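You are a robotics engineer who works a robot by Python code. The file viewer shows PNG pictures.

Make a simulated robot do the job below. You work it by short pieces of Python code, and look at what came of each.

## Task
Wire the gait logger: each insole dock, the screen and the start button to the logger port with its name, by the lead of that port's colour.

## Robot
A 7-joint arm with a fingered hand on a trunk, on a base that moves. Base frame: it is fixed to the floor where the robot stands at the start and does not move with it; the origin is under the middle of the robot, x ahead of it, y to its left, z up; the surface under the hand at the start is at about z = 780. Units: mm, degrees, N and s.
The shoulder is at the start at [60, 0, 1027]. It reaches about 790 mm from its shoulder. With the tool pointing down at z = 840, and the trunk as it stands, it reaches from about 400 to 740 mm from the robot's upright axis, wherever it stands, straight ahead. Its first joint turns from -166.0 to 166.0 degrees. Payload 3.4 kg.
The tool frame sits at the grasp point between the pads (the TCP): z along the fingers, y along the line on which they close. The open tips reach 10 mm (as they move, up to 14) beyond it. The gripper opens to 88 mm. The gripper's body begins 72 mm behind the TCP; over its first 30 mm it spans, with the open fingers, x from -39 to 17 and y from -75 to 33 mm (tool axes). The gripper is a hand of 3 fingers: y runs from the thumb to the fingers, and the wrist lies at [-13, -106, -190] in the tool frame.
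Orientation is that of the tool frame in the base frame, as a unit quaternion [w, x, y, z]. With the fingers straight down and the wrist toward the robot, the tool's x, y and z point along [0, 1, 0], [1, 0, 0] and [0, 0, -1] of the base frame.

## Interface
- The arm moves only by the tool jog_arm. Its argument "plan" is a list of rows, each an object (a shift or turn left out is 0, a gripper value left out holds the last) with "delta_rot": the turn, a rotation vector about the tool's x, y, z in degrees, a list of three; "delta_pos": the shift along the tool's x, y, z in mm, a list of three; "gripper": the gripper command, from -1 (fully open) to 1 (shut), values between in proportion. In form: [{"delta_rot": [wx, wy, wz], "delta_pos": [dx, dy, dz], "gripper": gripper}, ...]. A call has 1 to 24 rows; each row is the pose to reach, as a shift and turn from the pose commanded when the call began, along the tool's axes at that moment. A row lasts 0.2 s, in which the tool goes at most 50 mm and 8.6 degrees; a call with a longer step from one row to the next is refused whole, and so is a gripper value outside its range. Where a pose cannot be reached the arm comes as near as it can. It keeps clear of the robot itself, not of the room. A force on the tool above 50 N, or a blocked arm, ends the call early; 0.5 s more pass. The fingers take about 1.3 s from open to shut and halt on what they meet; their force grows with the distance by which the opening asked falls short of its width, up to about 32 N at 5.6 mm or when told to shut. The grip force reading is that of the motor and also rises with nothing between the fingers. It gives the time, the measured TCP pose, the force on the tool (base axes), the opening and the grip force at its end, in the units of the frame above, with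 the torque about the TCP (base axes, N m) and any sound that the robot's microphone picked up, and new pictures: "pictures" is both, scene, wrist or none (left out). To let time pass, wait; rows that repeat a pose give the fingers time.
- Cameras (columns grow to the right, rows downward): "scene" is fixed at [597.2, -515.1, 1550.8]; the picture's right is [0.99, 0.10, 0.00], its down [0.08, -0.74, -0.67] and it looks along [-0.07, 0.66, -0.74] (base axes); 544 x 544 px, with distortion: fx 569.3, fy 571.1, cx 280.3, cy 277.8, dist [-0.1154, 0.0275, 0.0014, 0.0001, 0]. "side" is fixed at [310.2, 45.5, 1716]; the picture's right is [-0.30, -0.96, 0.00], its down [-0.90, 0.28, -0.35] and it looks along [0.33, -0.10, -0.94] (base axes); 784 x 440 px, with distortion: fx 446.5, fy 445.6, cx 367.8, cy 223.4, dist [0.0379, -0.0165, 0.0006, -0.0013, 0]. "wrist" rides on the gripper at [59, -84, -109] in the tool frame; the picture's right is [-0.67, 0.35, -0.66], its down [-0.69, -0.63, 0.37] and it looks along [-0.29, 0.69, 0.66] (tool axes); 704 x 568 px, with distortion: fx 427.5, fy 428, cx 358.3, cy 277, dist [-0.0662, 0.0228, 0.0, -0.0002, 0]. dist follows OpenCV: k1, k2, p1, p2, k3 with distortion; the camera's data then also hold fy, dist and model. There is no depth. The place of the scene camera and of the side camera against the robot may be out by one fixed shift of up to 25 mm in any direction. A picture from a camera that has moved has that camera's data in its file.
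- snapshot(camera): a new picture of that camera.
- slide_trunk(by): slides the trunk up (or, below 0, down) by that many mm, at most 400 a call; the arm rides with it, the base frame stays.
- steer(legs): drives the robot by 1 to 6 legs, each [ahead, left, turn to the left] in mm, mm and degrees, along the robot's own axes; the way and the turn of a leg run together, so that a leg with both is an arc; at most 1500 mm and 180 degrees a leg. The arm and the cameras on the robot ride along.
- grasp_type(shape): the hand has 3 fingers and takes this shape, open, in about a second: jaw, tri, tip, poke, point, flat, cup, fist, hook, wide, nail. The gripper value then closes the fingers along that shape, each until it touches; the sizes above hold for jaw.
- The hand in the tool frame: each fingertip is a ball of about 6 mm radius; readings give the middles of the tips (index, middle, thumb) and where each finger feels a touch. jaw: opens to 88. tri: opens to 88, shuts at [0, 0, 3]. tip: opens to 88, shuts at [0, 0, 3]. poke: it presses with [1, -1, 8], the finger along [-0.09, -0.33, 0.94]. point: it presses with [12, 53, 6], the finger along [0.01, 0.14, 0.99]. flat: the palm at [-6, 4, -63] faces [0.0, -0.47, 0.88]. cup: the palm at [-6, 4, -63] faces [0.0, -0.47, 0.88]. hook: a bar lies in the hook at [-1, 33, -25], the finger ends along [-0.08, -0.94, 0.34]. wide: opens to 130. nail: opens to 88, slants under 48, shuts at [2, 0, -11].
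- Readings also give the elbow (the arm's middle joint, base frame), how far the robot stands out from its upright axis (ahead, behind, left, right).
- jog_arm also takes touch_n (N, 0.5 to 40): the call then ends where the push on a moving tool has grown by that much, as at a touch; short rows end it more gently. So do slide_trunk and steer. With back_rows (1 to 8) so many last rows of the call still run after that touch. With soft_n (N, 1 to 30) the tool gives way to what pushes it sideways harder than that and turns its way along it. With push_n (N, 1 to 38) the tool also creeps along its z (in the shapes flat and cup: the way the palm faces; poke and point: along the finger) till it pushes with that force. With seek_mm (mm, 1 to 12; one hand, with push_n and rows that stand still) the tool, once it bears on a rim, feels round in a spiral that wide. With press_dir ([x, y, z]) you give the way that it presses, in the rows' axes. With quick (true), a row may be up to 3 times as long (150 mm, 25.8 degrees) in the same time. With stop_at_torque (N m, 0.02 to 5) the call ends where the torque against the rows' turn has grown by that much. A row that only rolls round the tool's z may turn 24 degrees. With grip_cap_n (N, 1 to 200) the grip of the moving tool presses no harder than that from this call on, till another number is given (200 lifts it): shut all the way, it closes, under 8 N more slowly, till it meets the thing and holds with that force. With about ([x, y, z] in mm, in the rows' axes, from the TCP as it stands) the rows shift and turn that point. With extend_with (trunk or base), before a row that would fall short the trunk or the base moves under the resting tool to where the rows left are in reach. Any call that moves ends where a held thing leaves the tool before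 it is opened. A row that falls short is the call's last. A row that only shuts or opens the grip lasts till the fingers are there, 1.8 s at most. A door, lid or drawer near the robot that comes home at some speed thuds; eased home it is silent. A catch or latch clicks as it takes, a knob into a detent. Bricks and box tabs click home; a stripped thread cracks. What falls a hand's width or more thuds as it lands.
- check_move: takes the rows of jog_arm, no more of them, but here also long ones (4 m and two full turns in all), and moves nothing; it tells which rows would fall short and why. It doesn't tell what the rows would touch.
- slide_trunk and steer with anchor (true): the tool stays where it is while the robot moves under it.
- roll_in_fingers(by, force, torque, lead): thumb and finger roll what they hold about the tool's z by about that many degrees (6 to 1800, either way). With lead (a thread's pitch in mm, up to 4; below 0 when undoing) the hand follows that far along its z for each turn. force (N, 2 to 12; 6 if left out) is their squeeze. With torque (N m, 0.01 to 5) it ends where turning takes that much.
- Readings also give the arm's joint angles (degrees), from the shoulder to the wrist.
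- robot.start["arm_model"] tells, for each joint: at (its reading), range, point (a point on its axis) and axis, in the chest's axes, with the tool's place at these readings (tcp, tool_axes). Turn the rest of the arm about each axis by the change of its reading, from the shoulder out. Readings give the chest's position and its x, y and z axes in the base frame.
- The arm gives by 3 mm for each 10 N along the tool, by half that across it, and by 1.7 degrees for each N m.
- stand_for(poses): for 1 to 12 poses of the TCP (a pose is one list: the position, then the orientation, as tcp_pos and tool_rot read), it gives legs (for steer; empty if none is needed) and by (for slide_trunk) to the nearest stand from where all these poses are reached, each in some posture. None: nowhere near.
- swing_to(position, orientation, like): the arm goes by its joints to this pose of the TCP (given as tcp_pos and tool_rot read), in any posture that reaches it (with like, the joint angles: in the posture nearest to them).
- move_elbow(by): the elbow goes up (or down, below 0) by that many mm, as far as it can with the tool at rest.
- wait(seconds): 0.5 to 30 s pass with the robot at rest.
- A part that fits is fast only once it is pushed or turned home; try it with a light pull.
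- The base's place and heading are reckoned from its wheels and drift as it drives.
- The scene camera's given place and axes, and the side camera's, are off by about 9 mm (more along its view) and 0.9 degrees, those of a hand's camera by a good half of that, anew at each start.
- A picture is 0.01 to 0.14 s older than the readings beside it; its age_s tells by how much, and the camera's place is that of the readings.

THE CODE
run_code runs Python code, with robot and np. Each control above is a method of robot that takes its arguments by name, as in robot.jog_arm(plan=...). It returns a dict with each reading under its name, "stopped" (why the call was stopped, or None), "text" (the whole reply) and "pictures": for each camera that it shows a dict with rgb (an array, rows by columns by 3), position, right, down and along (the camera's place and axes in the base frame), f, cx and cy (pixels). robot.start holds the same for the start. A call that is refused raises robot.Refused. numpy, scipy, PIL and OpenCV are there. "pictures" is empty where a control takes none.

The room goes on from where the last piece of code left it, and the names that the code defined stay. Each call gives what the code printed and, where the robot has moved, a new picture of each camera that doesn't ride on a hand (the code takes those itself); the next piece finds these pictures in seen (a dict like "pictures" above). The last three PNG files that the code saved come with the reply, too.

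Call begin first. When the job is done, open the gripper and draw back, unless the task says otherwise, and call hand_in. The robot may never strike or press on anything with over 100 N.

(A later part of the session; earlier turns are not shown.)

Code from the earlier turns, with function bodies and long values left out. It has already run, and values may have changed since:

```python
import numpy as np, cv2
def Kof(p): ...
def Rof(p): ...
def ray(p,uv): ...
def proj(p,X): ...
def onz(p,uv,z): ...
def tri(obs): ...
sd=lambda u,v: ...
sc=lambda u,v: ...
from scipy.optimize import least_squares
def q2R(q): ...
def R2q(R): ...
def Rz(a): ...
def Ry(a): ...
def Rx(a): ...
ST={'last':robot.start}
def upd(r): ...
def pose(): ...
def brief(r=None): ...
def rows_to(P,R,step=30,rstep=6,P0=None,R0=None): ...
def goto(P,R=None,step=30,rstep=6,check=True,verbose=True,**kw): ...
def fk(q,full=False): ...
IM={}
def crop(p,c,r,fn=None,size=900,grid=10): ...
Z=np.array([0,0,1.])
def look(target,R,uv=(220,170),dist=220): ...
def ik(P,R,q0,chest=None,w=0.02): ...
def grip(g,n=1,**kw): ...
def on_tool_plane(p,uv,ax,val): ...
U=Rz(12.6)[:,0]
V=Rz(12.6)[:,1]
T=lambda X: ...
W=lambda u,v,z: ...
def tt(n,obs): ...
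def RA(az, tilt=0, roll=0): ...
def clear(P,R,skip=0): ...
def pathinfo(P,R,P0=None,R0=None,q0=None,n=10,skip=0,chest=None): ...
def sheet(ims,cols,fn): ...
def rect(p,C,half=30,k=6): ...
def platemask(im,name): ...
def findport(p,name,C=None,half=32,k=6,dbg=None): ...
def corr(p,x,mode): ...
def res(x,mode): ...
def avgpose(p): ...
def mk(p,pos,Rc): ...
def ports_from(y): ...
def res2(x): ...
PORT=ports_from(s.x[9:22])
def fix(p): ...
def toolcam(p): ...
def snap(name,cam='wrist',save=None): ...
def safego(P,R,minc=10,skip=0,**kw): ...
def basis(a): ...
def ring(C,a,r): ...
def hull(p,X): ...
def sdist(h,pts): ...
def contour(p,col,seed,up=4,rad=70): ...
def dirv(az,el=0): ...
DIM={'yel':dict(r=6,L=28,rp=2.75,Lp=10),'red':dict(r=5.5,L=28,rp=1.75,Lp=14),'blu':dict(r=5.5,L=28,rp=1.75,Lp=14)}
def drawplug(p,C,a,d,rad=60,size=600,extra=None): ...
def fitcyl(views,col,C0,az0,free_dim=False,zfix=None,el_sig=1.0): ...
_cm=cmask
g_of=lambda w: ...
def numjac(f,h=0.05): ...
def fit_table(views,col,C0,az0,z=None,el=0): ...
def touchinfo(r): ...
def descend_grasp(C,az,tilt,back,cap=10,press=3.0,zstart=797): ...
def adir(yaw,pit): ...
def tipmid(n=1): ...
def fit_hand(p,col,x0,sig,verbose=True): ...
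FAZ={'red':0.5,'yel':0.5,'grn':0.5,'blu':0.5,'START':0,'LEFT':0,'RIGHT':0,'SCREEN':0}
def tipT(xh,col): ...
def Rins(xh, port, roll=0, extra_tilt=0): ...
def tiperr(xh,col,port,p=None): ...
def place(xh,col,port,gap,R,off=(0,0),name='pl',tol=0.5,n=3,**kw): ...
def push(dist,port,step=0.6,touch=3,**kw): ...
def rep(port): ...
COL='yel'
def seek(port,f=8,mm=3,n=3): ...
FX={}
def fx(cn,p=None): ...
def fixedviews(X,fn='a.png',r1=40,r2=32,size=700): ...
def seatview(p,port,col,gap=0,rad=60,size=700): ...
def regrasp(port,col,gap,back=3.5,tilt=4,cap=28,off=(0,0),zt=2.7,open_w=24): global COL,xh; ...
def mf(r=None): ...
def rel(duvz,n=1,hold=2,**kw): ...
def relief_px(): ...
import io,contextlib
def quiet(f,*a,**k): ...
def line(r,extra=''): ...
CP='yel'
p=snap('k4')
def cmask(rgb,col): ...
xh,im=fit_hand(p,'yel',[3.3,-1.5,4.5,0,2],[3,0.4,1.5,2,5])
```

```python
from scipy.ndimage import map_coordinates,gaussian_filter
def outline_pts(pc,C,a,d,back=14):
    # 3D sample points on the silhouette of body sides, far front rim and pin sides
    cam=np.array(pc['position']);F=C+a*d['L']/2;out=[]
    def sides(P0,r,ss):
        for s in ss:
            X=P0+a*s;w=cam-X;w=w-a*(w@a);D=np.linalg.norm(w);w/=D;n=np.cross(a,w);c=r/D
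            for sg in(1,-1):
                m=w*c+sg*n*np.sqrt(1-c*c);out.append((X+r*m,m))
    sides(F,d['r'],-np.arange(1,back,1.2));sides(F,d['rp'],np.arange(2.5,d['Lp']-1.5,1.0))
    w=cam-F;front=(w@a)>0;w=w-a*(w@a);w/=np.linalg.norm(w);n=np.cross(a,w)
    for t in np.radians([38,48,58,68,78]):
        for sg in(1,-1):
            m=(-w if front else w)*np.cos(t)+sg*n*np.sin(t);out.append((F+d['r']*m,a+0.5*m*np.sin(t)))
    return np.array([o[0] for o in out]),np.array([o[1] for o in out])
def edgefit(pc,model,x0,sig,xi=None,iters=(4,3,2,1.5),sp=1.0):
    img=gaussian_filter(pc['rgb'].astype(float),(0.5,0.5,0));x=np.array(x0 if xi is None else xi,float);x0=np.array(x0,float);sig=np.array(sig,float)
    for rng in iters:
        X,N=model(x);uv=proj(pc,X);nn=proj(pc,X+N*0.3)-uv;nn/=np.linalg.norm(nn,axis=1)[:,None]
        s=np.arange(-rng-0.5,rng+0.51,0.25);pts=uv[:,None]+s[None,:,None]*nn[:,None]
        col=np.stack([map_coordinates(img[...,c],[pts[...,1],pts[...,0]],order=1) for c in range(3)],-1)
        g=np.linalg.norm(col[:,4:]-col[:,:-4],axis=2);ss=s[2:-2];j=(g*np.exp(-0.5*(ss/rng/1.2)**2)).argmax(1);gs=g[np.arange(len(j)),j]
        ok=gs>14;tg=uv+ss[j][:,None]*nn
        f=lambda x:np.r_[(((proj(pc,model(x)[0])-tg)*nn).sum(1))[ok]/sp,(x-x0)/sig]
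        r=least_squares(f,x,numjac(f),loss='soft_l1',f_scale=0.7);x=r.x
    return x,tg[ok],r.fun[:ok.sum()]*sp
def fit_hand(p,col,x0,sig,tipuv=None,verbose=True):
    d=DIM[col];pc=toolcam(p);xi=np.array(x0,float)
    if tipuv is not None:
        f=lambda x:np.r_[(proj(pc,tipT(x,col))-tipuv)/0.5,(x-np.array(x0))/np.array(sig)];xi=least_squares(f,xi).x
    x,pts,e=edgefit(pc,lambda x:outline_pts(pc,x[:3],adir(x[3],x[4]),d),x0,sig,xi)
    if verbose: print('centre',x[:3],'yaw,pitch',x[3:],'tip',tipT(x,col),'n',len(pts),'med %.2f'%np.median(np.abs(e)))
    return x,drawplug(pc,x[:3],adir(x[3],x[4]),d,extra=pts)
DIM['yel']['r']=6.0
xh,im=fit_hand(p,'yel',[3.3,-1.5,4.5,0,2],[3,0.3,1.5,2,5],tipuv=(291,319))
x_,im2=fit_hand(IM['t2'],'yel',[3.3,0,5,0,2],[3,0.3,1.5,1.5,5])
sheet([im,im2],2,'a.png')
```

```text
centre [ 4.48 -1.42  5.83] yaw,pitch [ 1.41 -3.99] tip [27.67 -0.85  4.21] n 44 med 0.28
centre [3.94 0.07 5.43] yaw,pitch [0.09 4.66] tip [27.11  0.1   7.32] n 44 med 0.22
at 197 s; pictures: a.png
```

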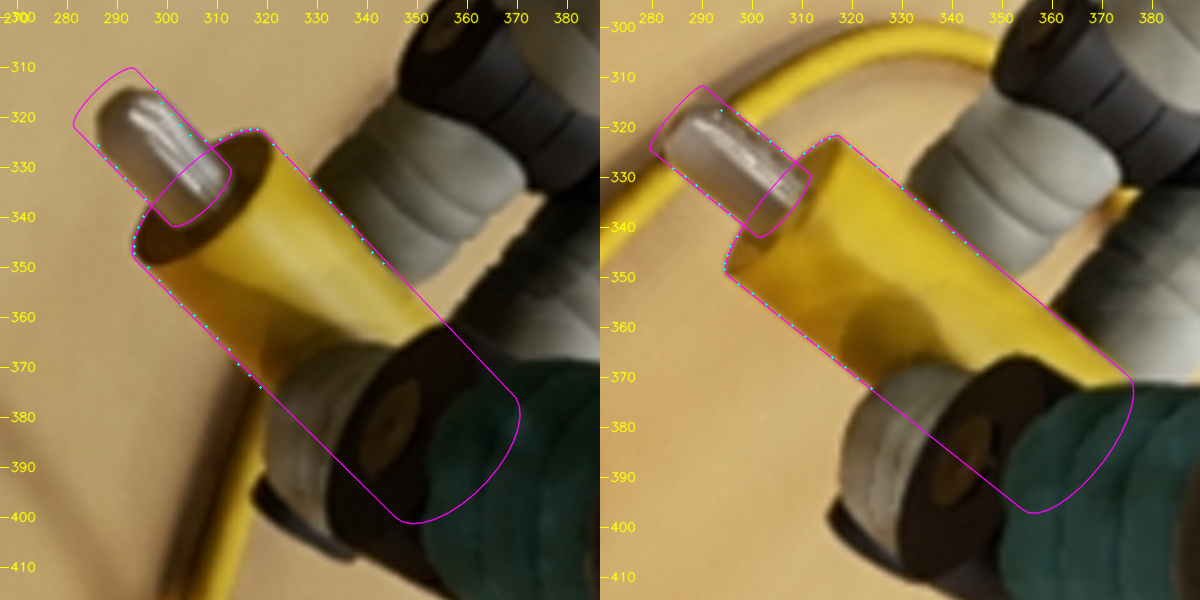

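```python
DIM['yel']['Lp']=9.0
Ri=Rins(xh,'yel',extra_tilt=1)
print(clear(PORT['yel']-Ri@tipT(xh,'yel')+U*5,Ri))
p=place(xh,'yel','yel',25,Ri,n=1)
p=place(xh,'yel','yel',2.5,Ri,step=8,tol=0.4)
def creep(port,total,step=0.7,fmax=10,hold=3,px=None):
    global CP;CP=port;done=0
    while done<total:
        d=T(dirv(FAZ[port]))*step;r=quiet(rel,tuple(d),n=1,hold=hold);done+=step;line(r,px() if px else '')
        if r['stopped'] or mf(r)[0]<-fmax:break
    return r
r=creep('yel',15,fmax=8,px=relief_px)
fixedviews(PORT['yel']-U*15)
```

```text
(np.float64(-5.6), 'counter', 12)
  tip off (u,v,z) [-1.72 -1.64 -0.97] rot off 0.6
  tip off (u,v,z) [0.   0.87 0.48] rot off 0.5
  tip off (u,v,z) [-0.27 -0.61 -0.03] rot off 0.6
  tip off (u,v,z) [-0.19 -0.27 -0.18] rot off 0.6
tip [-1.9   0.25  0.27] F [ 0.22 -0.15 -0.41] w 0.0 [383.62 353.27] stopped in row 3: the held thing left the tool; the commande
at 203 s; pictures: scene, side, a.png
```

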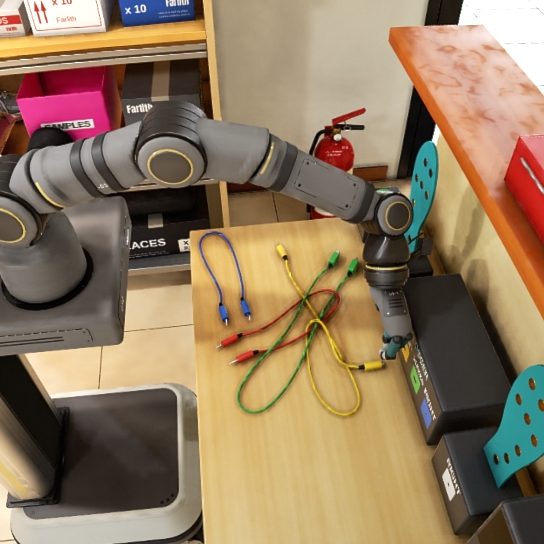

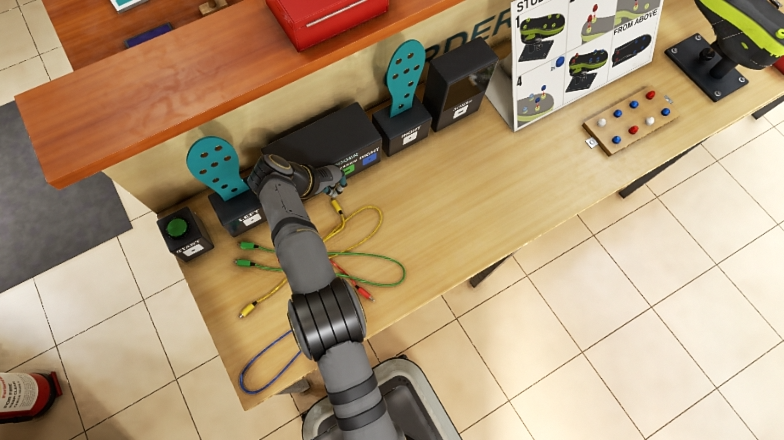

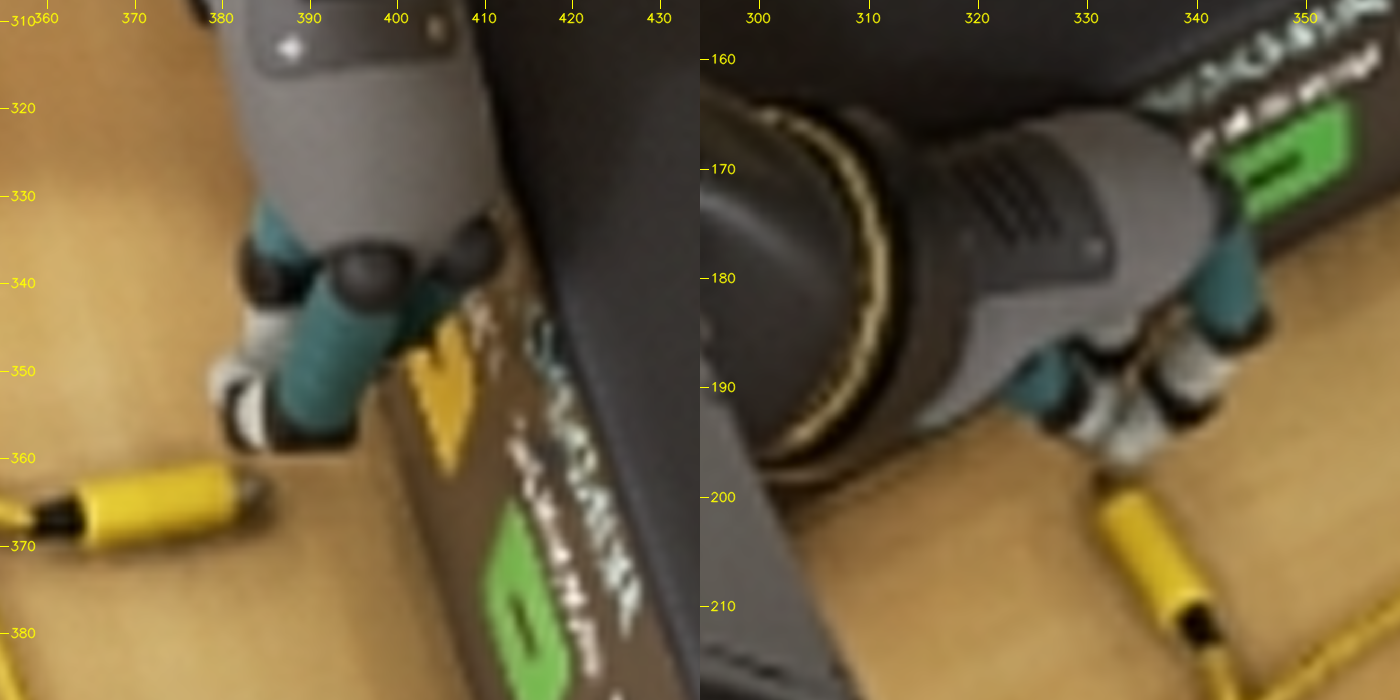

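```python
P,R=pose();goto(P-U*25+Z*10,RA(0,5),verbose=False)
grip(g_of(28),grip_cap_n=10)
C,e=tri([(FX['scene'],(372.6,365.3)),(FX['side'],(336.3,204.8))]);print(T(C),e);C[2]=786
safego(W(645,-170,835),RA(25,15));pa=snap('a1',save='a.png')
safego(W(665,-160,825),RA(5,15));pb=snap('a2',save='b.png')
def fit_table2(views,col,C0,az0,sig=(3,3,0.3,6,1.5),init=True):
    d=DIM[col];z=780+d['r']+0.2;out=[];ims=[]
    for p in views:
        x0=np.r_[C0[:2],z,az0,0]
        if init:
            C_,az_,_=fit_table([(p,None)],col,np.r_[C0[:2],z],az0,z=z);x0=np.r_[C_,az_,0]
        x,pts,e=edgefit(p,lambda x:outline_pts(p,x[:3],dirv(x[3],x[4]),d,back=24),x0,sig)
        print('  ',T(x[:3]),x[3:],'n',len(pts),'med %.2f'%np.median(np.abs(e)));out.append(x);ims.append(drawplug(p,x[:3],dirv(x[3],x[4]),d,extra=pts))
    x=np.mean(out,0);return x[:3],x[3],ims
C,az,ims=fit_table2([pa,pb],'yel',C,5);sheet(ims,2,'c.png')
```

```text
grip 0.36 w 28.1 ff 0.1 [[5.1, 20.2, 2.8], [-9.3, 20.0, 3.0], [0.0, -20.7, 2.2]] F [-0.6, 0.0, -0.2] 
[ 685.23 -148.6   786.73] [0.27 0.27]
t 206.6 tcp [665.3, -25.6, 836.0] F [0.4, -0.4, 0.3] T [0.03, 0.02, 0.01] w 28.0 ff 0.0 q [8.7, 35.8, -10.9, 107.7, 100.4, -12.4, -50.1]  
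   err 1.6 mm 0.4 deg
t 208.0 tcp [685.0, -10.7, 824.4] F [0.6, -0.1, 0.1] T [0.02, 0.0, 0.03] w 28.0 ff 0.1 q [7.5, 43.2, -4.1, 96.0, 117.4, -33.0, -47.8]  
   err 1.3 mm 0.3 deg
   [ 683.74 -147.51  786.19] [ 2.75 -0.01] n 58 med 0.03
   [ 684.4  -147.12  786.16] [ 2.84 -0.37] n 60 med 0.25
at 208 s; pictures: scene, side, a.png, b.png, c.png
```

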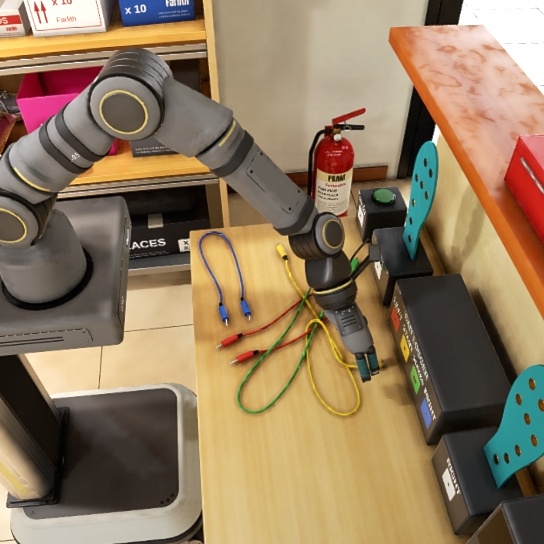

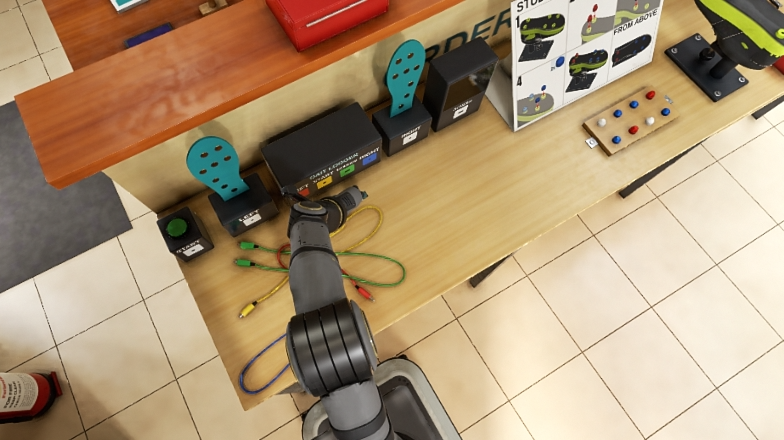

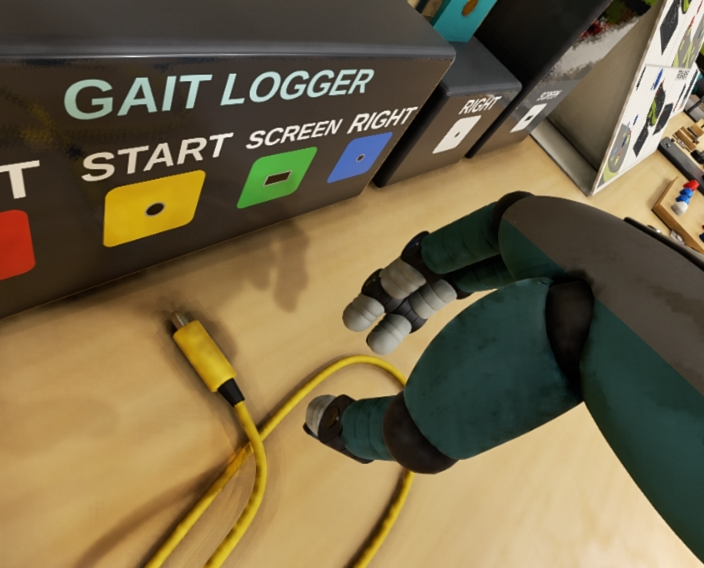

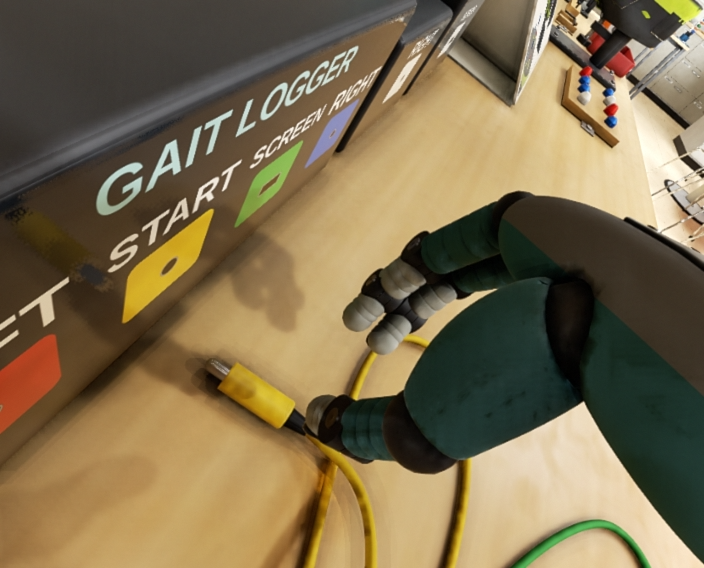

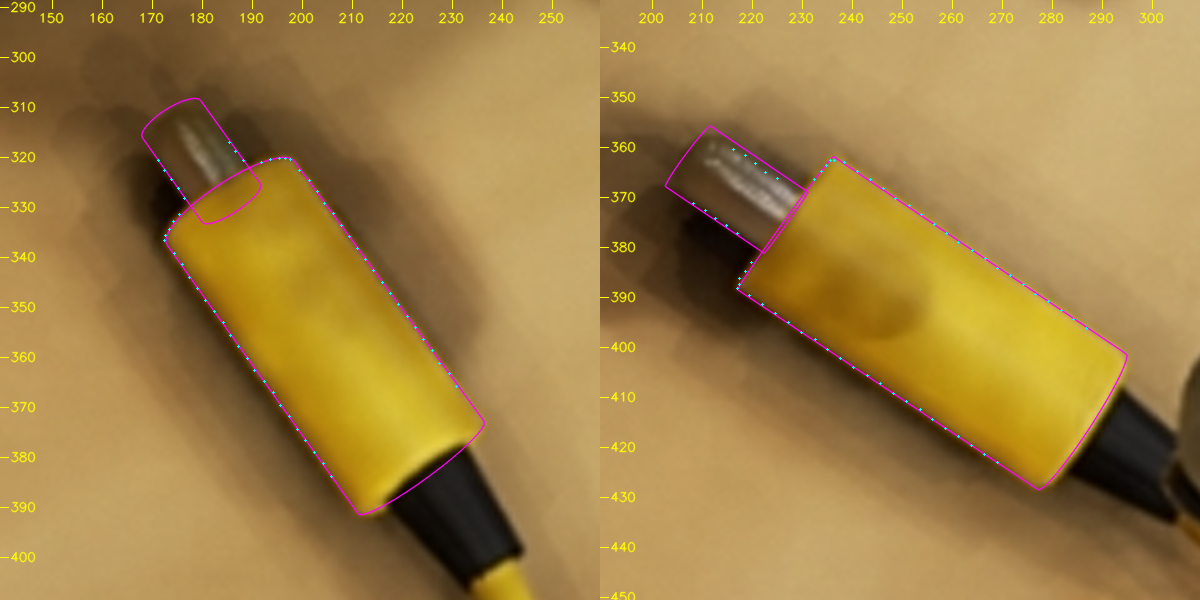

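```python
X,e=tri([(IM['c3'],(182,26)),(IM['c4'],(45,44))])
def edgez(p,uv,u):
    o,d=ray(p,uv);return T(o+d*((u-o@U)/(d@U)))
print('top edge',edgez(IM['a1'],(200,48),731.5),edgez(IM['k2'],(200,190),731.5),edgez(IM['c4'],(200,48),731.5))
a=dirv(az);Rg=RA(az,15);G=C-a*1
print(clear(np.r_[G[:2],793],Rg,skip=3))
goto(np.r_[G[:2],812],Rg,verbose=False);goto(np.r_[G[:2],799],Rg,verbose=False)
r=goto(np.r_[G[:2],787],Rg,step=1,touch_n=2,verbose=False);touchinfo(r)
grip(1,grip_cap_n=5)
rel((0,0,1.5),hold=1)
rel((-45,-12,0),n=8,hold=1)
grip(g_of(28))
rel((-15,-15,35),n=3,hold=1)
pa=snap('a1',save='a.png')
```

```text
top edge [ 731.5  -150.59  890.1 ] [ 731.5  -158.85  889.56] [ 731.5  -109.76  890.22]
(np.float64(12.1), 'logger', 13)
t 211.9 tcp [699.9, 4.4, 792.3] F [0.5, 0.1, 2.0] T [-0.02, -0.01, 0.04] w 28.3 ff 0.0 q [4.7, 51.4, -4.8, 88.5, 119.3, -35.3, -44.8] STOP: stopped in row 11: the force on the tool changed by as much as was asked; the commanded pose now lies on the row's line, as far along as the tool got
   err 5.5 mm 0.3 deg
    touch: [-, [-12.7, 18.3, 10.1], -]
grip 1 w 6.9 ff 5.2 [[5.1, 7.9, 4.3], [-9.0, 8.0, 3.1], [1.5, -11.4, 1.6]] F [-0.7, -0.2, 1.3] 
[0.  0.  1.5] tcp [ 682.93 -147.22  793.7 ] F [-0.31 -0.03  1.1 ] T [ 0.02 -0.   -0.01] w 6.1 
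    touch: [[5.1, 4.6, 6.3], [-9.0, 4.3, 4.6], [0.7, -6.7, 5.0]]
[-45 -12   0] tcp [ 637.74 -158.23  792.6 ] F [ 0.77 -0.68  0.6 ] T [ 0.01 -0.01  0.03] w 5.6 
    touch: [[4.8, 4.3, 6.1], [-9.5, 4.7, 5.5], [-0.1, -6.7, 4.9]]
grip 0.36 w 26.5 ff 0.1 [[5.3, 20.2, 4.7], [-8.9, 20.3, 3.1], [-0.5, -20.6, 3.7]] F [-0.7, 0.4, 0.8] 
[-15 -15  35] tcp [ 621.65 -175.23  827.6 ] F [-0.54  0.33 -0.1 ] T [0.01 0.01 0.02] w 26.2
at 219 s; pictures: scene, side, a.png
```

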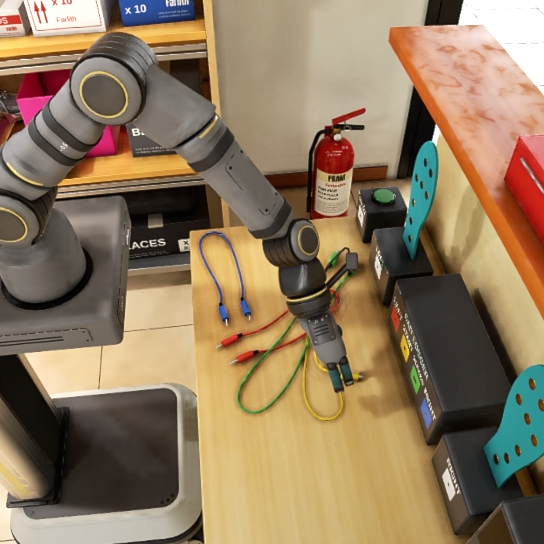

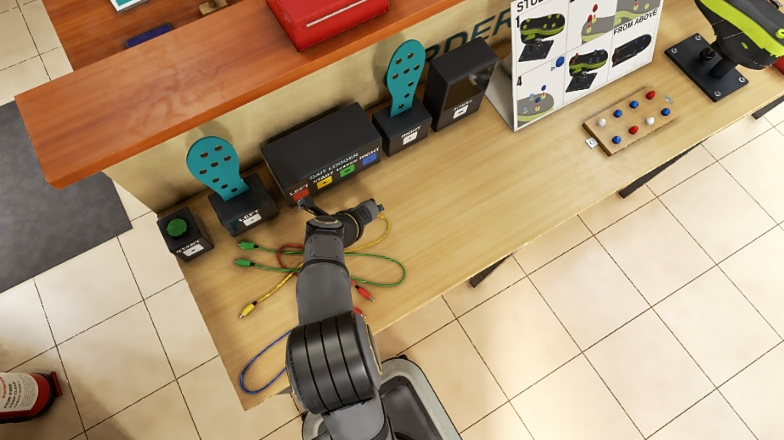

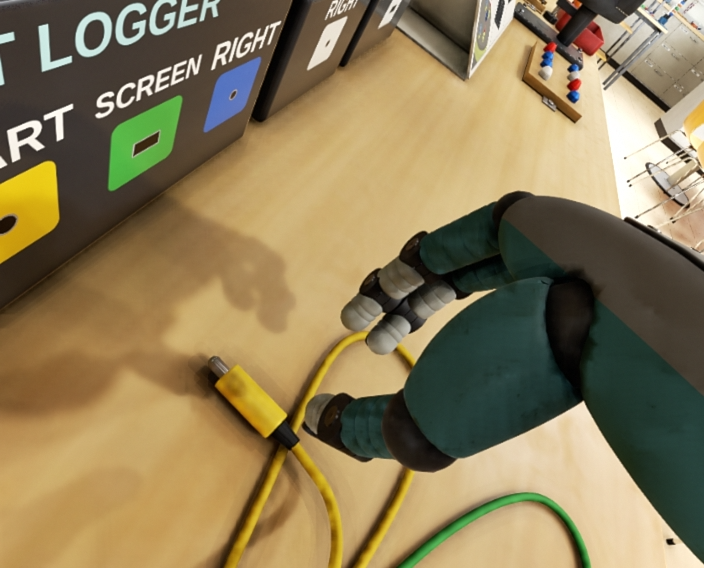

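```python
C0=onz(pa,(250,400),786);print(T(C0))
C,az,ims=fit_table2([pa],'yel',C0,12)
def descend_grasp(C,az,tilt,back,cap=10,press=4.0,zstart=796,minc=5):
    a=dirv(az);Rg=RA(az,tilt);G=C-a*back
    c=clear(np.r_[G[:2],790],Rg,skip=3);print('clear',c)
    if c[0]<minc: raise RuntimeError('clearance')
    goto(np.r_[G[:2],zstart+18],Rg,verbose=False)
    goto(np.r_[G[:2],zstart],Rg,verbose=False)
    p=snap('g');e=p['tcp']-G;e[2]=0;print('xy err',T(e))
    if np.linalg.norm(e)>0.8: upd(robot.jog_arm(plan=[dict(delta_pos=(Rg.T@(-0.8*e)).tolist())]*2))
    r=upd(robot.jog_arm(plan=[dict(delta_pos=(Rg.T@(-Z*0.7*i)).tolist()) for i in range(1,17)],touch_n=press));print('z',r['tcp_pos'][2],r['ft_force'],bool(r['stopped']));touchinfo(r)
    r=grip(1,grip_cap_n=cap);touchinfo(r)
    return r
descend_grasp(C,az,1.5,2.5,cap=10,press=5)
rel((0,0,30),n=6,hold=1)
p=snap('a3');print(ST['last']['fingertips'])
xh,im=fit_hand(p,'yel',[2.7,tipmid(),4.5,0,1.5],[3,0.35,1.5,1.5,4]);sheet([ims[0],im],2,'a.png')
```

```text
[ 642.5  -162.22  786.  ]
   [ 642.25 -162.22  786.18] [-11.98  -0.18] n 60 med 0.03
clear (np.float64(-3.2), 'logger', 13)
Traceback (most recent call last):
  File "code48", line 15, in <module>
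    descend_grasp(C,az,1.5,2.5,cap=10,press=5)
    ~~~~~~~~~~~~~^^^^^^^^^^^^^^^^^^^^^^^^^^^^^
  File "code48", line 7, in descend_grasp
    if c[0]<minc: raise RuntimeError('clearance')
                  ^^^^^^^^^^^^^^^^^^^^^^^^^^^^^^^
RuntimeError: clearance
at 219 s; pictures: none, as the robot has not moved
```

```python
descend_grasp(C,az+8,2.5,2.5,cap=10,press=5)
rel((0,0,30),n=6,hold=1)
p=snap('a3');print(ST['last']['fingertips'])
xh,im=fit_hand(p,'yel',[2.7,tipmid(),4.5,0,2.5],[3,0.35,1.5,1.5,4]);sheet([ims[0],im],2,'a.png')
```

```text
clear (np.float64(7.6), 'logger', 13)
xy err [-0.98  0.49  0.  ]
z 790.1 [0.7, -0.3, 2.8] True
    touch: [-, [-12.8, 17.8, 10.1], -]
grip 1 w 6.4 ff 9.9 [[4.9, 7.7, 3.9], [-9.1, 9.3, 3.5], [-1.3, -11.6, 2.7]] F [0.0, -0.3, 3.5] 
    touch: [[3.8, 5.1, 5.0], [-9.3, 4.5, 2.5], [0.2, -7.0, 3.3]]
[ 0  0 30] tcp [ 640.2  -163.29  819.1 ] F [-0.74  0.37 -0.5 ] T [-0.01 -0.01  0.01] w 5.6 
    touch: [[4.6, 3.6, 4.0], [-9.9, 5.2, 3.1], [-0.4, -7.4, 4.3]]
[[4.9, 7.7, 3.9], [-9.1, 9.3, 3.5], [-1.3, -11.6, 2.7]]
centre [ 2.27 -1.48  4.54] yaw,pitch [-0.71  7.49] tip [24.83 -1.77  7.5 ] n 40 med 0.25
at 228 s; pictures: scene, side, a.png
```

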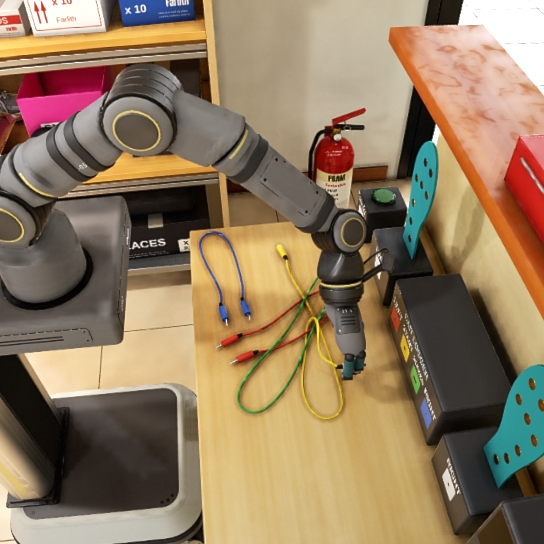

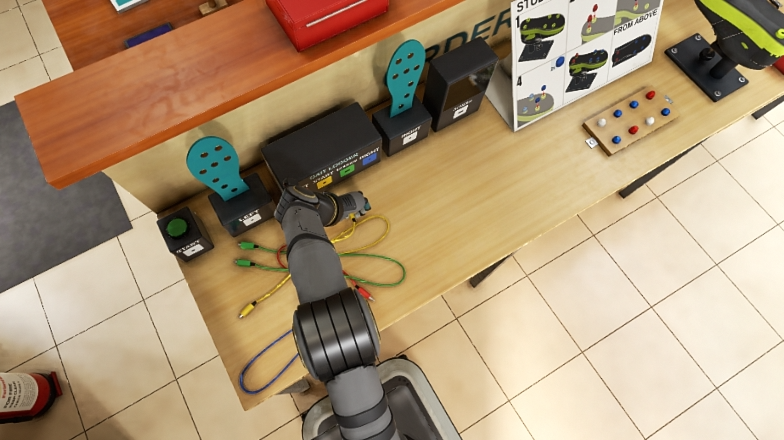

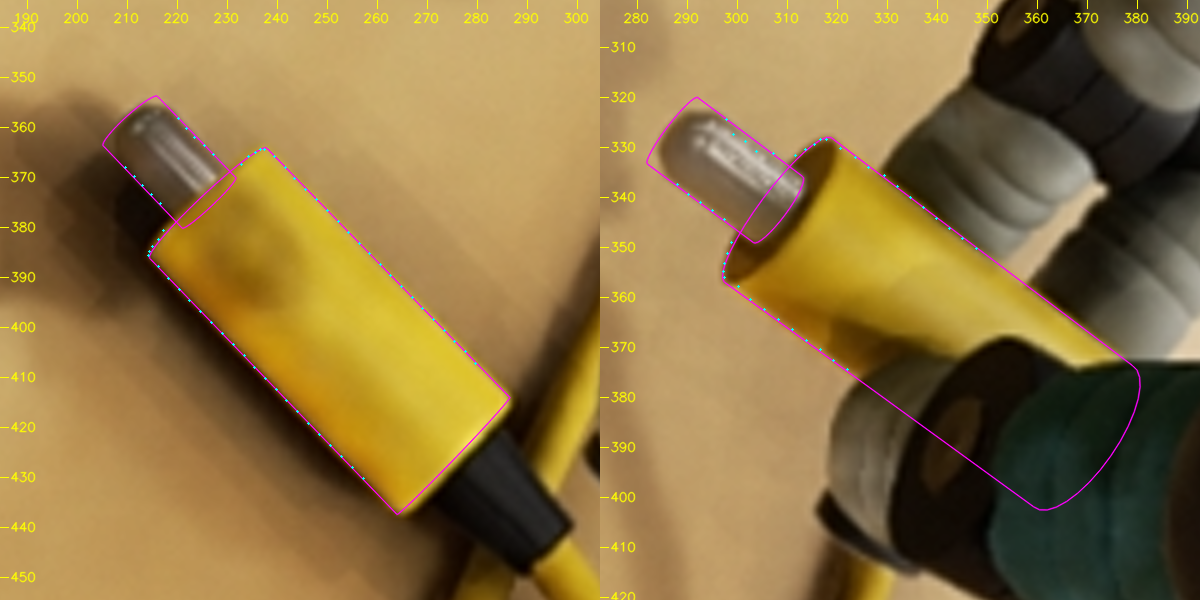

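```python
xh,im=fit_hand(p,'yel',[2.7,-1.4,4.5,-2,2.5],[3,0.35,1.5,1.2,4])
Ri=Rins(xh,'yel')
p=place(xh,'yel','yel',45,Ri,n=1)
print(ST['last']['fingertips'])
xh,im=fit_hand(p,'yel',[2.7,-1.4,4.5,-2,2.5],[3,0.35,1.5,1.2,4])
Ri=Rins(xh,'yel')
p=place(xh,'yel','yel',2.5,Ri,step=10,tol=0.4)
r=creep('yel',13,fmax=5,px=relief_px)
fixedviews(PORT['yel']-U*15)
```

```text
centre [ 2.15 -1.24  4.84] yaw,pitch [-2.14  5.38] tip [24.78 -2.08  6.98] n 40 med 0.22
  tip off (u,v,z) [0.34 0.61 0.75] rot off 0.4
[[4.9, 7.7, 3.9], [-9.1, 9.3, 3.5], [-1.3, -11.6, 2.7]]
centre [ 2.15 -1.25  4.86] yaw,pitch [-2.18  5.08] tip [24.79 -2.11  6.88] n 41 med 0.23
  tip off (u,v,z) [ 0.47  0.98 -1.56] rot off 0.3
  tip off (u,v,z) [0.27 0.15 0.97] rot off 0.3
  tip off (u,v,z) [-0.51  0.04 -0.42] rot off 0.2
tip [-1.27 -1.05 -1.46] F [ 0.25  0.07 -0.46] w 5.6 [378.07 351.48] 
tip [-1.18 -1.07 -1.46] F [-0.15 -0.05 -0.22] w 5.6 [378.07 351.46] 
tip [-0.15 -2.43 -0.16] F [ 0.01 -0.08 -0.06] w 5.0 [378.65 351.8 ] 
tip [ 0.31 -0.38 -0.46] F [-0.55 -0.26 -0.49] w 4.6 [379.28 351.56] 
tip [ 0.19 -0.46 -0.46] F [-0.09  0.09 -0.24] w 4.6 [379.23 351.57] 
tip [ 2.07  0.15 -0.56] F [-1.34 -0.79 -0.03] w 4.6 [379.47 351.5 ] 
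tip [ 2.6   0.23 -0.16] F [-2.24 -0.62 -0.48] w 4.6 [379.76 351.  ] 
tip [ 2.94 -1.89  0.14] F [-2.83 -0.7  -0.61] w 4.6 [380.05 350.98] 
tip [ 3.04 -1.91  0.14] F [-3.3  -0.78 -0.81] w 4.6 [380.12 350.88] 
tip [ 2.86 -1.37 -1.27] F [-4.67 -0.27 -0.34] w 4.6 [380.53 351.27] 
tip [ 4.52 -0.82 -0.17] F [-5.13 -0.43 -0.34] w 5.5 [381.25 351.01]
at 242 s; pictures: scene, side, a.png
```

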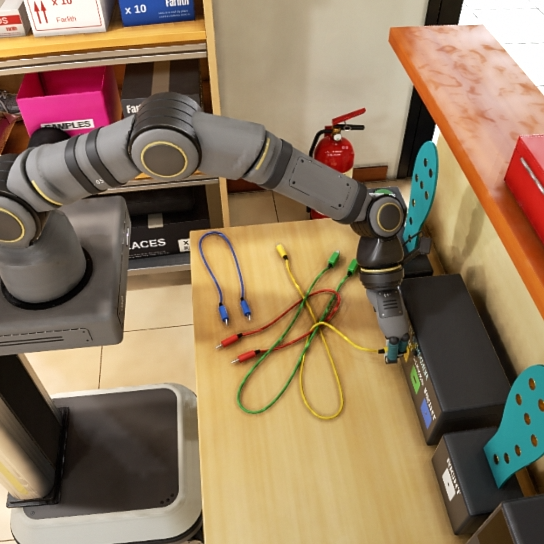

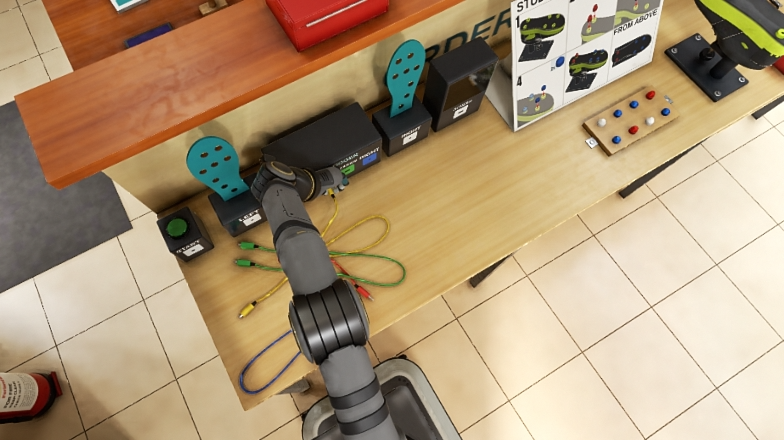

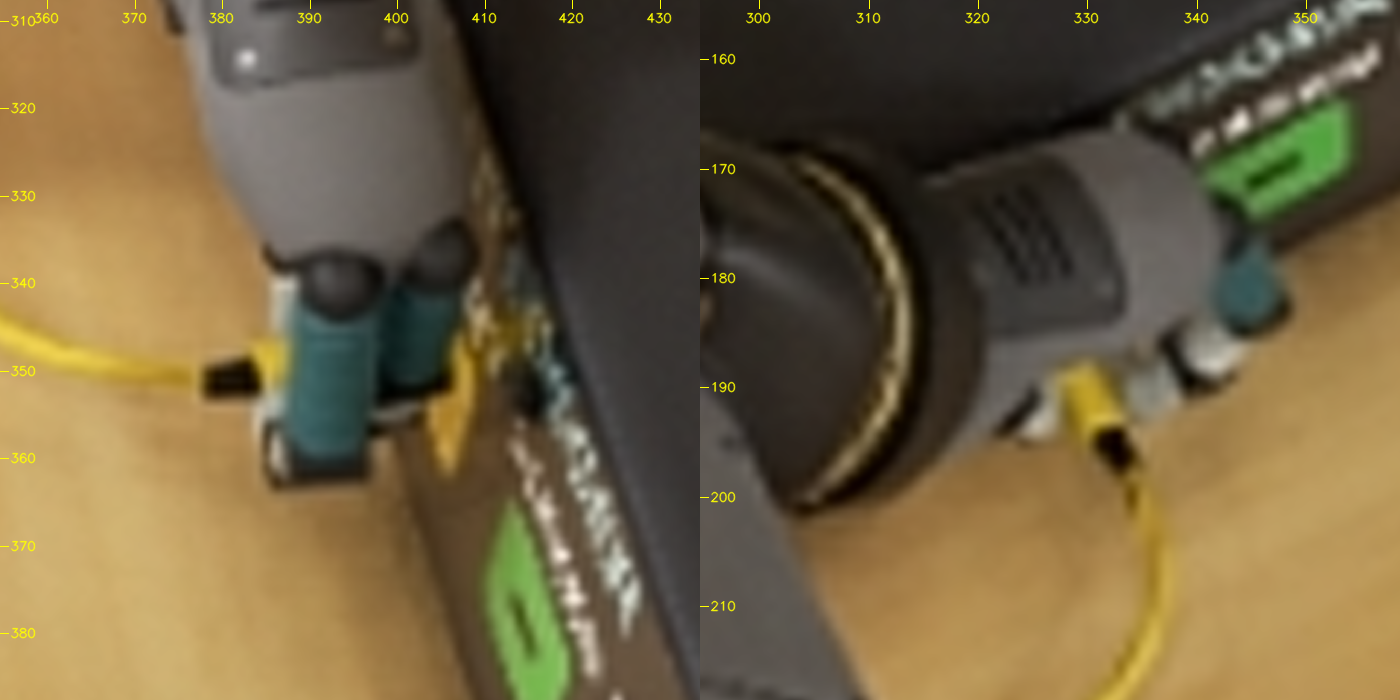

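```python
r=creep('yel',2.0,fmax=7,px=relief_px)
print(r['text'])
for i in range(7):
    r=quiet(rel,(-0.9,0,0),n=1,hold=4);line(r,relief_px())
    if r['stopped'] or mf(r)[0]>2.0:break
```

```text
tip [ 5.   -0.88 -0.16] F [-5.93 -0.14 -0.31] w 5.5 [381.42 351.06] 
tip [ 5.23 -1.65  0.08] F [-6.72  0.03  0.02] w 5.5 [381.54 351.2 ] 
tip [ 5.72 -1.76 -0.12] F [-7.07 -0.31 -0.26] w 5.2 [381.55 351.18] 
time_s: 244.3
tcp_pos: [727.4, 9.9, 829.9]
tool_rot: [-0.005, 0.995, 0.095, 0.042]
ft_force: [-7.4, -1.9, -0.7]
mean force: [-6.83, -1.84, -0.26]
torque: [0.05, 0.04, -0.01]
gripper_width: 5.2
finger_force: 9.6
shape: jaw
fingertips: [[4.6, 6.3, 4.0], [-10.9, 9.5, 3.3], [-1.3, -11.6, 2.7]]
touch: [[5.4, 4.5, 3.7], [-10.3, 4.8, 3.2], [-1.1, -7.4, 3.9]]
joint angles: [9.8, 58.9, 4.9, 64.2, 131.0, -59.1, -67.1]
elbow: [402.6, 72.4, 1154.3]
joints allow a turn about the tool's z of: [20.0, -80.0]
trunk travel left (down, up): [-525.0, 65.0]
robot x, y, heading: [103.6, 44.0, 12.3]
stands out: [670.0, 272.0, 270.0, 280.0]
chest position: [103.6, 44.0, 1052.0]
chest axes: [[0.9758, 0.2186, 0.0007], [-0.2186, 0.9758, -0.0004], [-0.0008, 0.0002, 1.0]]
tip [ 5.47 -1.49  0.59] F [-5.53  0.16 -0.6 ] w 5.2 [381.75 350.74] 
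tip [ 5.43 -1.27  0.55] F [-4.71 -0.2  -0.11] w 5.1 [381.67 350.63] 
tip [ 4.77 -0.09  0.15] F [-3.55 -0.65 -0.13] w 5.1 [381.58 350.2 ] 
tip [ 3.31 -0.69 -0.5 ] F [-0.82  0.55 -0.14] w 4.4 [381.49 349.99] 
tip [ 2.92 -1.01 -0.45] F [ 1.52  0.82 -0.29] w 4.1 [381.47 350.68] 
tip [ 2.76 -0.87 -0.5 ] F [3.35 0.24 0.04] w 4.9 [381.54 350.8 ]
at 251 s; pictures: scene, side
```

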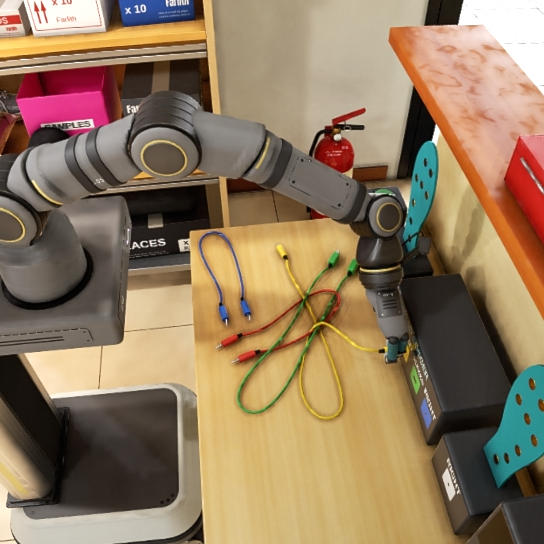

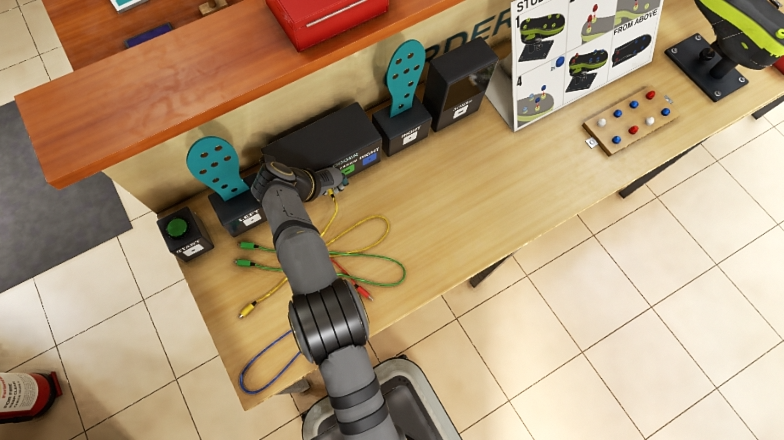

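```python
def release(open_w=22,up=28):
    r=ST['last'];f=mf(r)[0]
    if abs(f)>1: quiet(rel,(f*0.55,0,0),n=2,hold=1)
    grip(g_of(open_w))
    rel((-4,0,up),n=4,hold=0)
release()
P,R=pose();goto(P+Z*12-U*20,R,verbose=False)
safego(W(680,-165,865),RA(0,25))
p=snap('k3',save='b.png')
def seatfit(p,port,col,g0=4):
    d=DIM[col];n=dirv(FAZ[port])
    # free: gap, lateral shifts of the mouth, yaw, pitch
    def geo(x):
        a=dirv(FAZ[port]+x[3],x[4]);return PORT[port]+V*x[1]+Z*x[2]-a*(x[0]+d['L']/2),a
    def model(x):
        C,a=geo(x);d2=dict(d);d2['Lp']=3;X,N=outline_pts(p,C,a,d2,back=26);X2,N2=outline_pts(p,C,-a,d2,back=1.1);return np.vstack([X,X2]),np.vstack([N,N2])
    x,pts,e=edgefit(p,model,[g0,0,0,0,0],[5,0.7,0.7,4,4],iters=(5,4,3,2))
    print(port,'gap %.1f'%x[0],x[1:],'med %.2f'%np.median(np.abs(e)));C,a=geo(x);return drawplug(p,C,a,d,extra=pts,size=800)
sheet([seatfit(p,'yel','yel')],1,'a.png')
```

```text
grip 0.5 w 20.7 ff 0.0 [[5.1, 16.5, 2.8], [-8.7, 17.7, 2.7], [-0.9, -17.7, 3.3]] F [1.0, -0.2, 0.1] 
[-4  0 28] tcp [ 705.69 -147.19  856.4 ] F [0.61 0.89 0.6 ] T [ 0.02 -0.   -0.01] w 20.7 
t 256.3 tcp [700.6, -14.5, 865.5] F [-0.4, 0.0, -0.3] T [-0.02, 0.0, 0.01] w 20.7 ff 0.0 q [5.0, 38.6, -7.4, 98.2, 113.6, -30.8, -35.9]  
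   err 2.1 mm 0.4 deg
yel gap 4.9 [-0.56  0.16 -2.16 -3.89] med 0.48
at 256 s; pictures: scene, side, b.png, a.png
```

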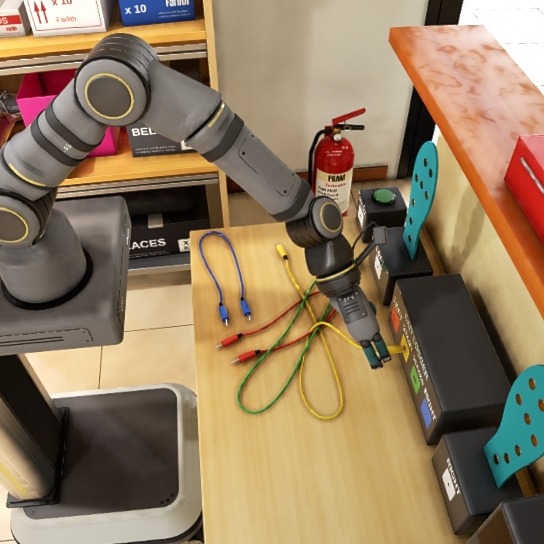

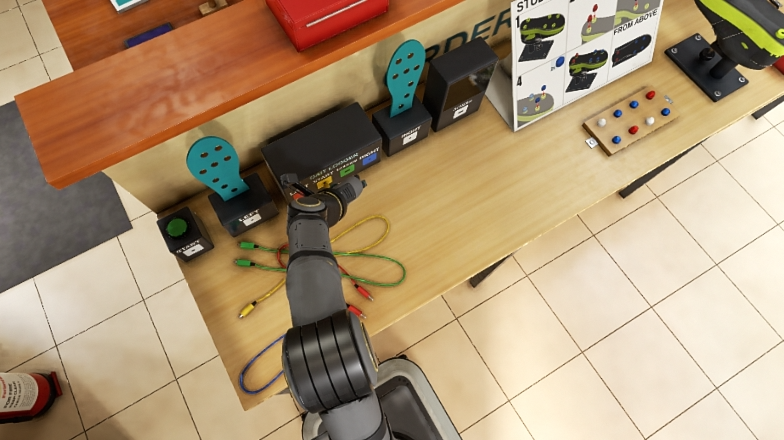

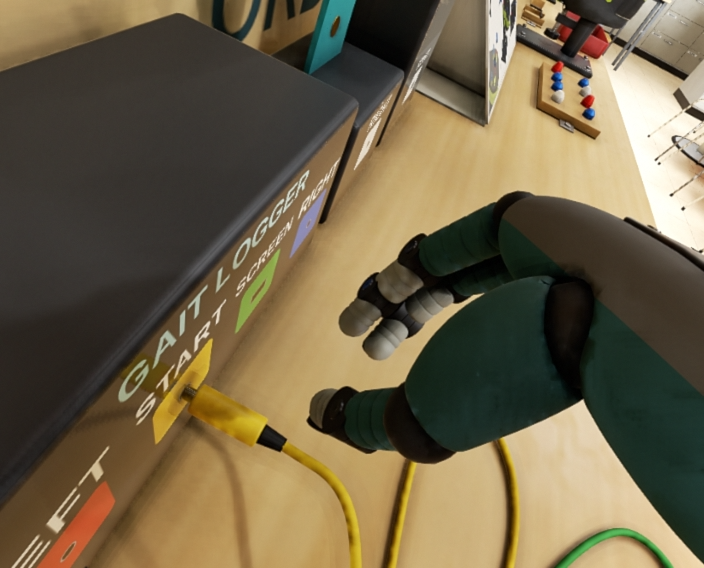

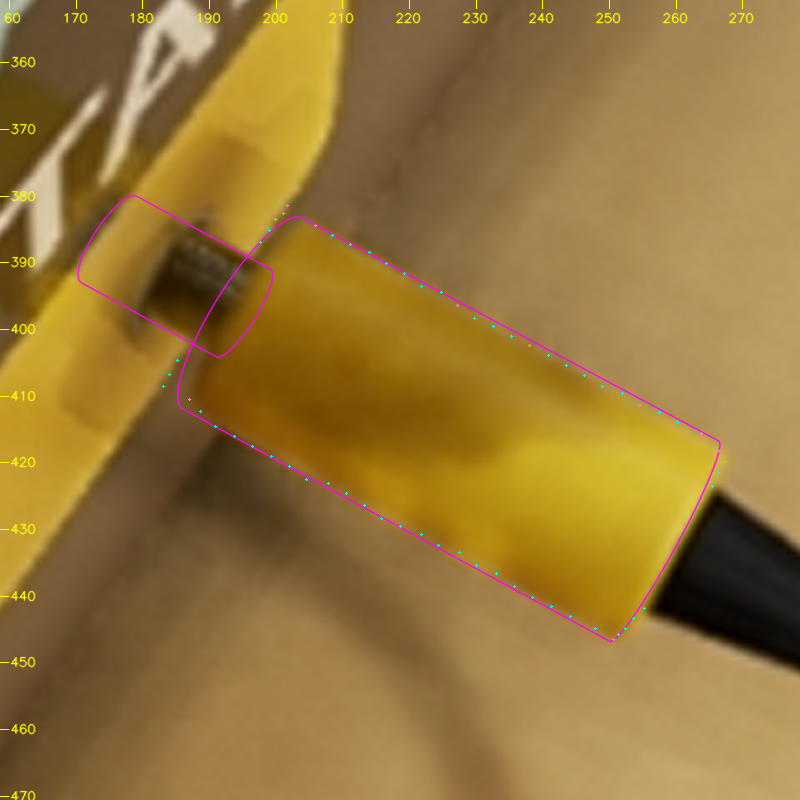

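```python
P,R=pose();goto(P+Z*25-U*20,R,verbose=False)
r=upd(robot.grasp_type(shape='tip'));grip(g_of(20))
Rt=RA(0.5,25);n=dirv(0.5)
Bc=PORT['yel']-n*(32.5+7.0)+V*0.3+Z*0.3
P=Bc-Rt@np.array([0.5,0,2.7]);print(clear(P,Rt))
goto(P+Z*25,Rt,verbose=False);goto(P,Rt,step=5)
grip(1,grip_cap_n=8);touchinfo(ST['last'])
p=snap('k5',save='a.png')
```

```text
grip 0.55 w 18.2 ff 0.1 [[0.9, 8.3, 0.7], [-7.7, -3.3, -41.6], [0.8, -6.7, 0.0]] F [1.0, -0.1, 0.0] 
(np.float64(24.5), 'logger', 0)
t 263.1 tcp [705.0, 9.3, 827.9] F [-0.9, 0.4, -0.5] T [-0.02, 0.04, 0.03] w 20.4 ff 0.1 q [1.8, 44.9, -8.1, 96.1, 109.4, -30.0, -27.5]  
   err 1.3 mm 0.3 deg
grip 1 w 0.3 ff 5.0 [[0.9, 3.6, 4.7], [-7.4, -2.9, -44.4], [0.5, -8.4, 2.5]] F [-1.9, -0.5, 0.4] 
    touch: [[2.5, 1.5, 4.6], -, [0.2, -4.8, 4.3]]
at 265 s; pictures: scene, side, a.png
```

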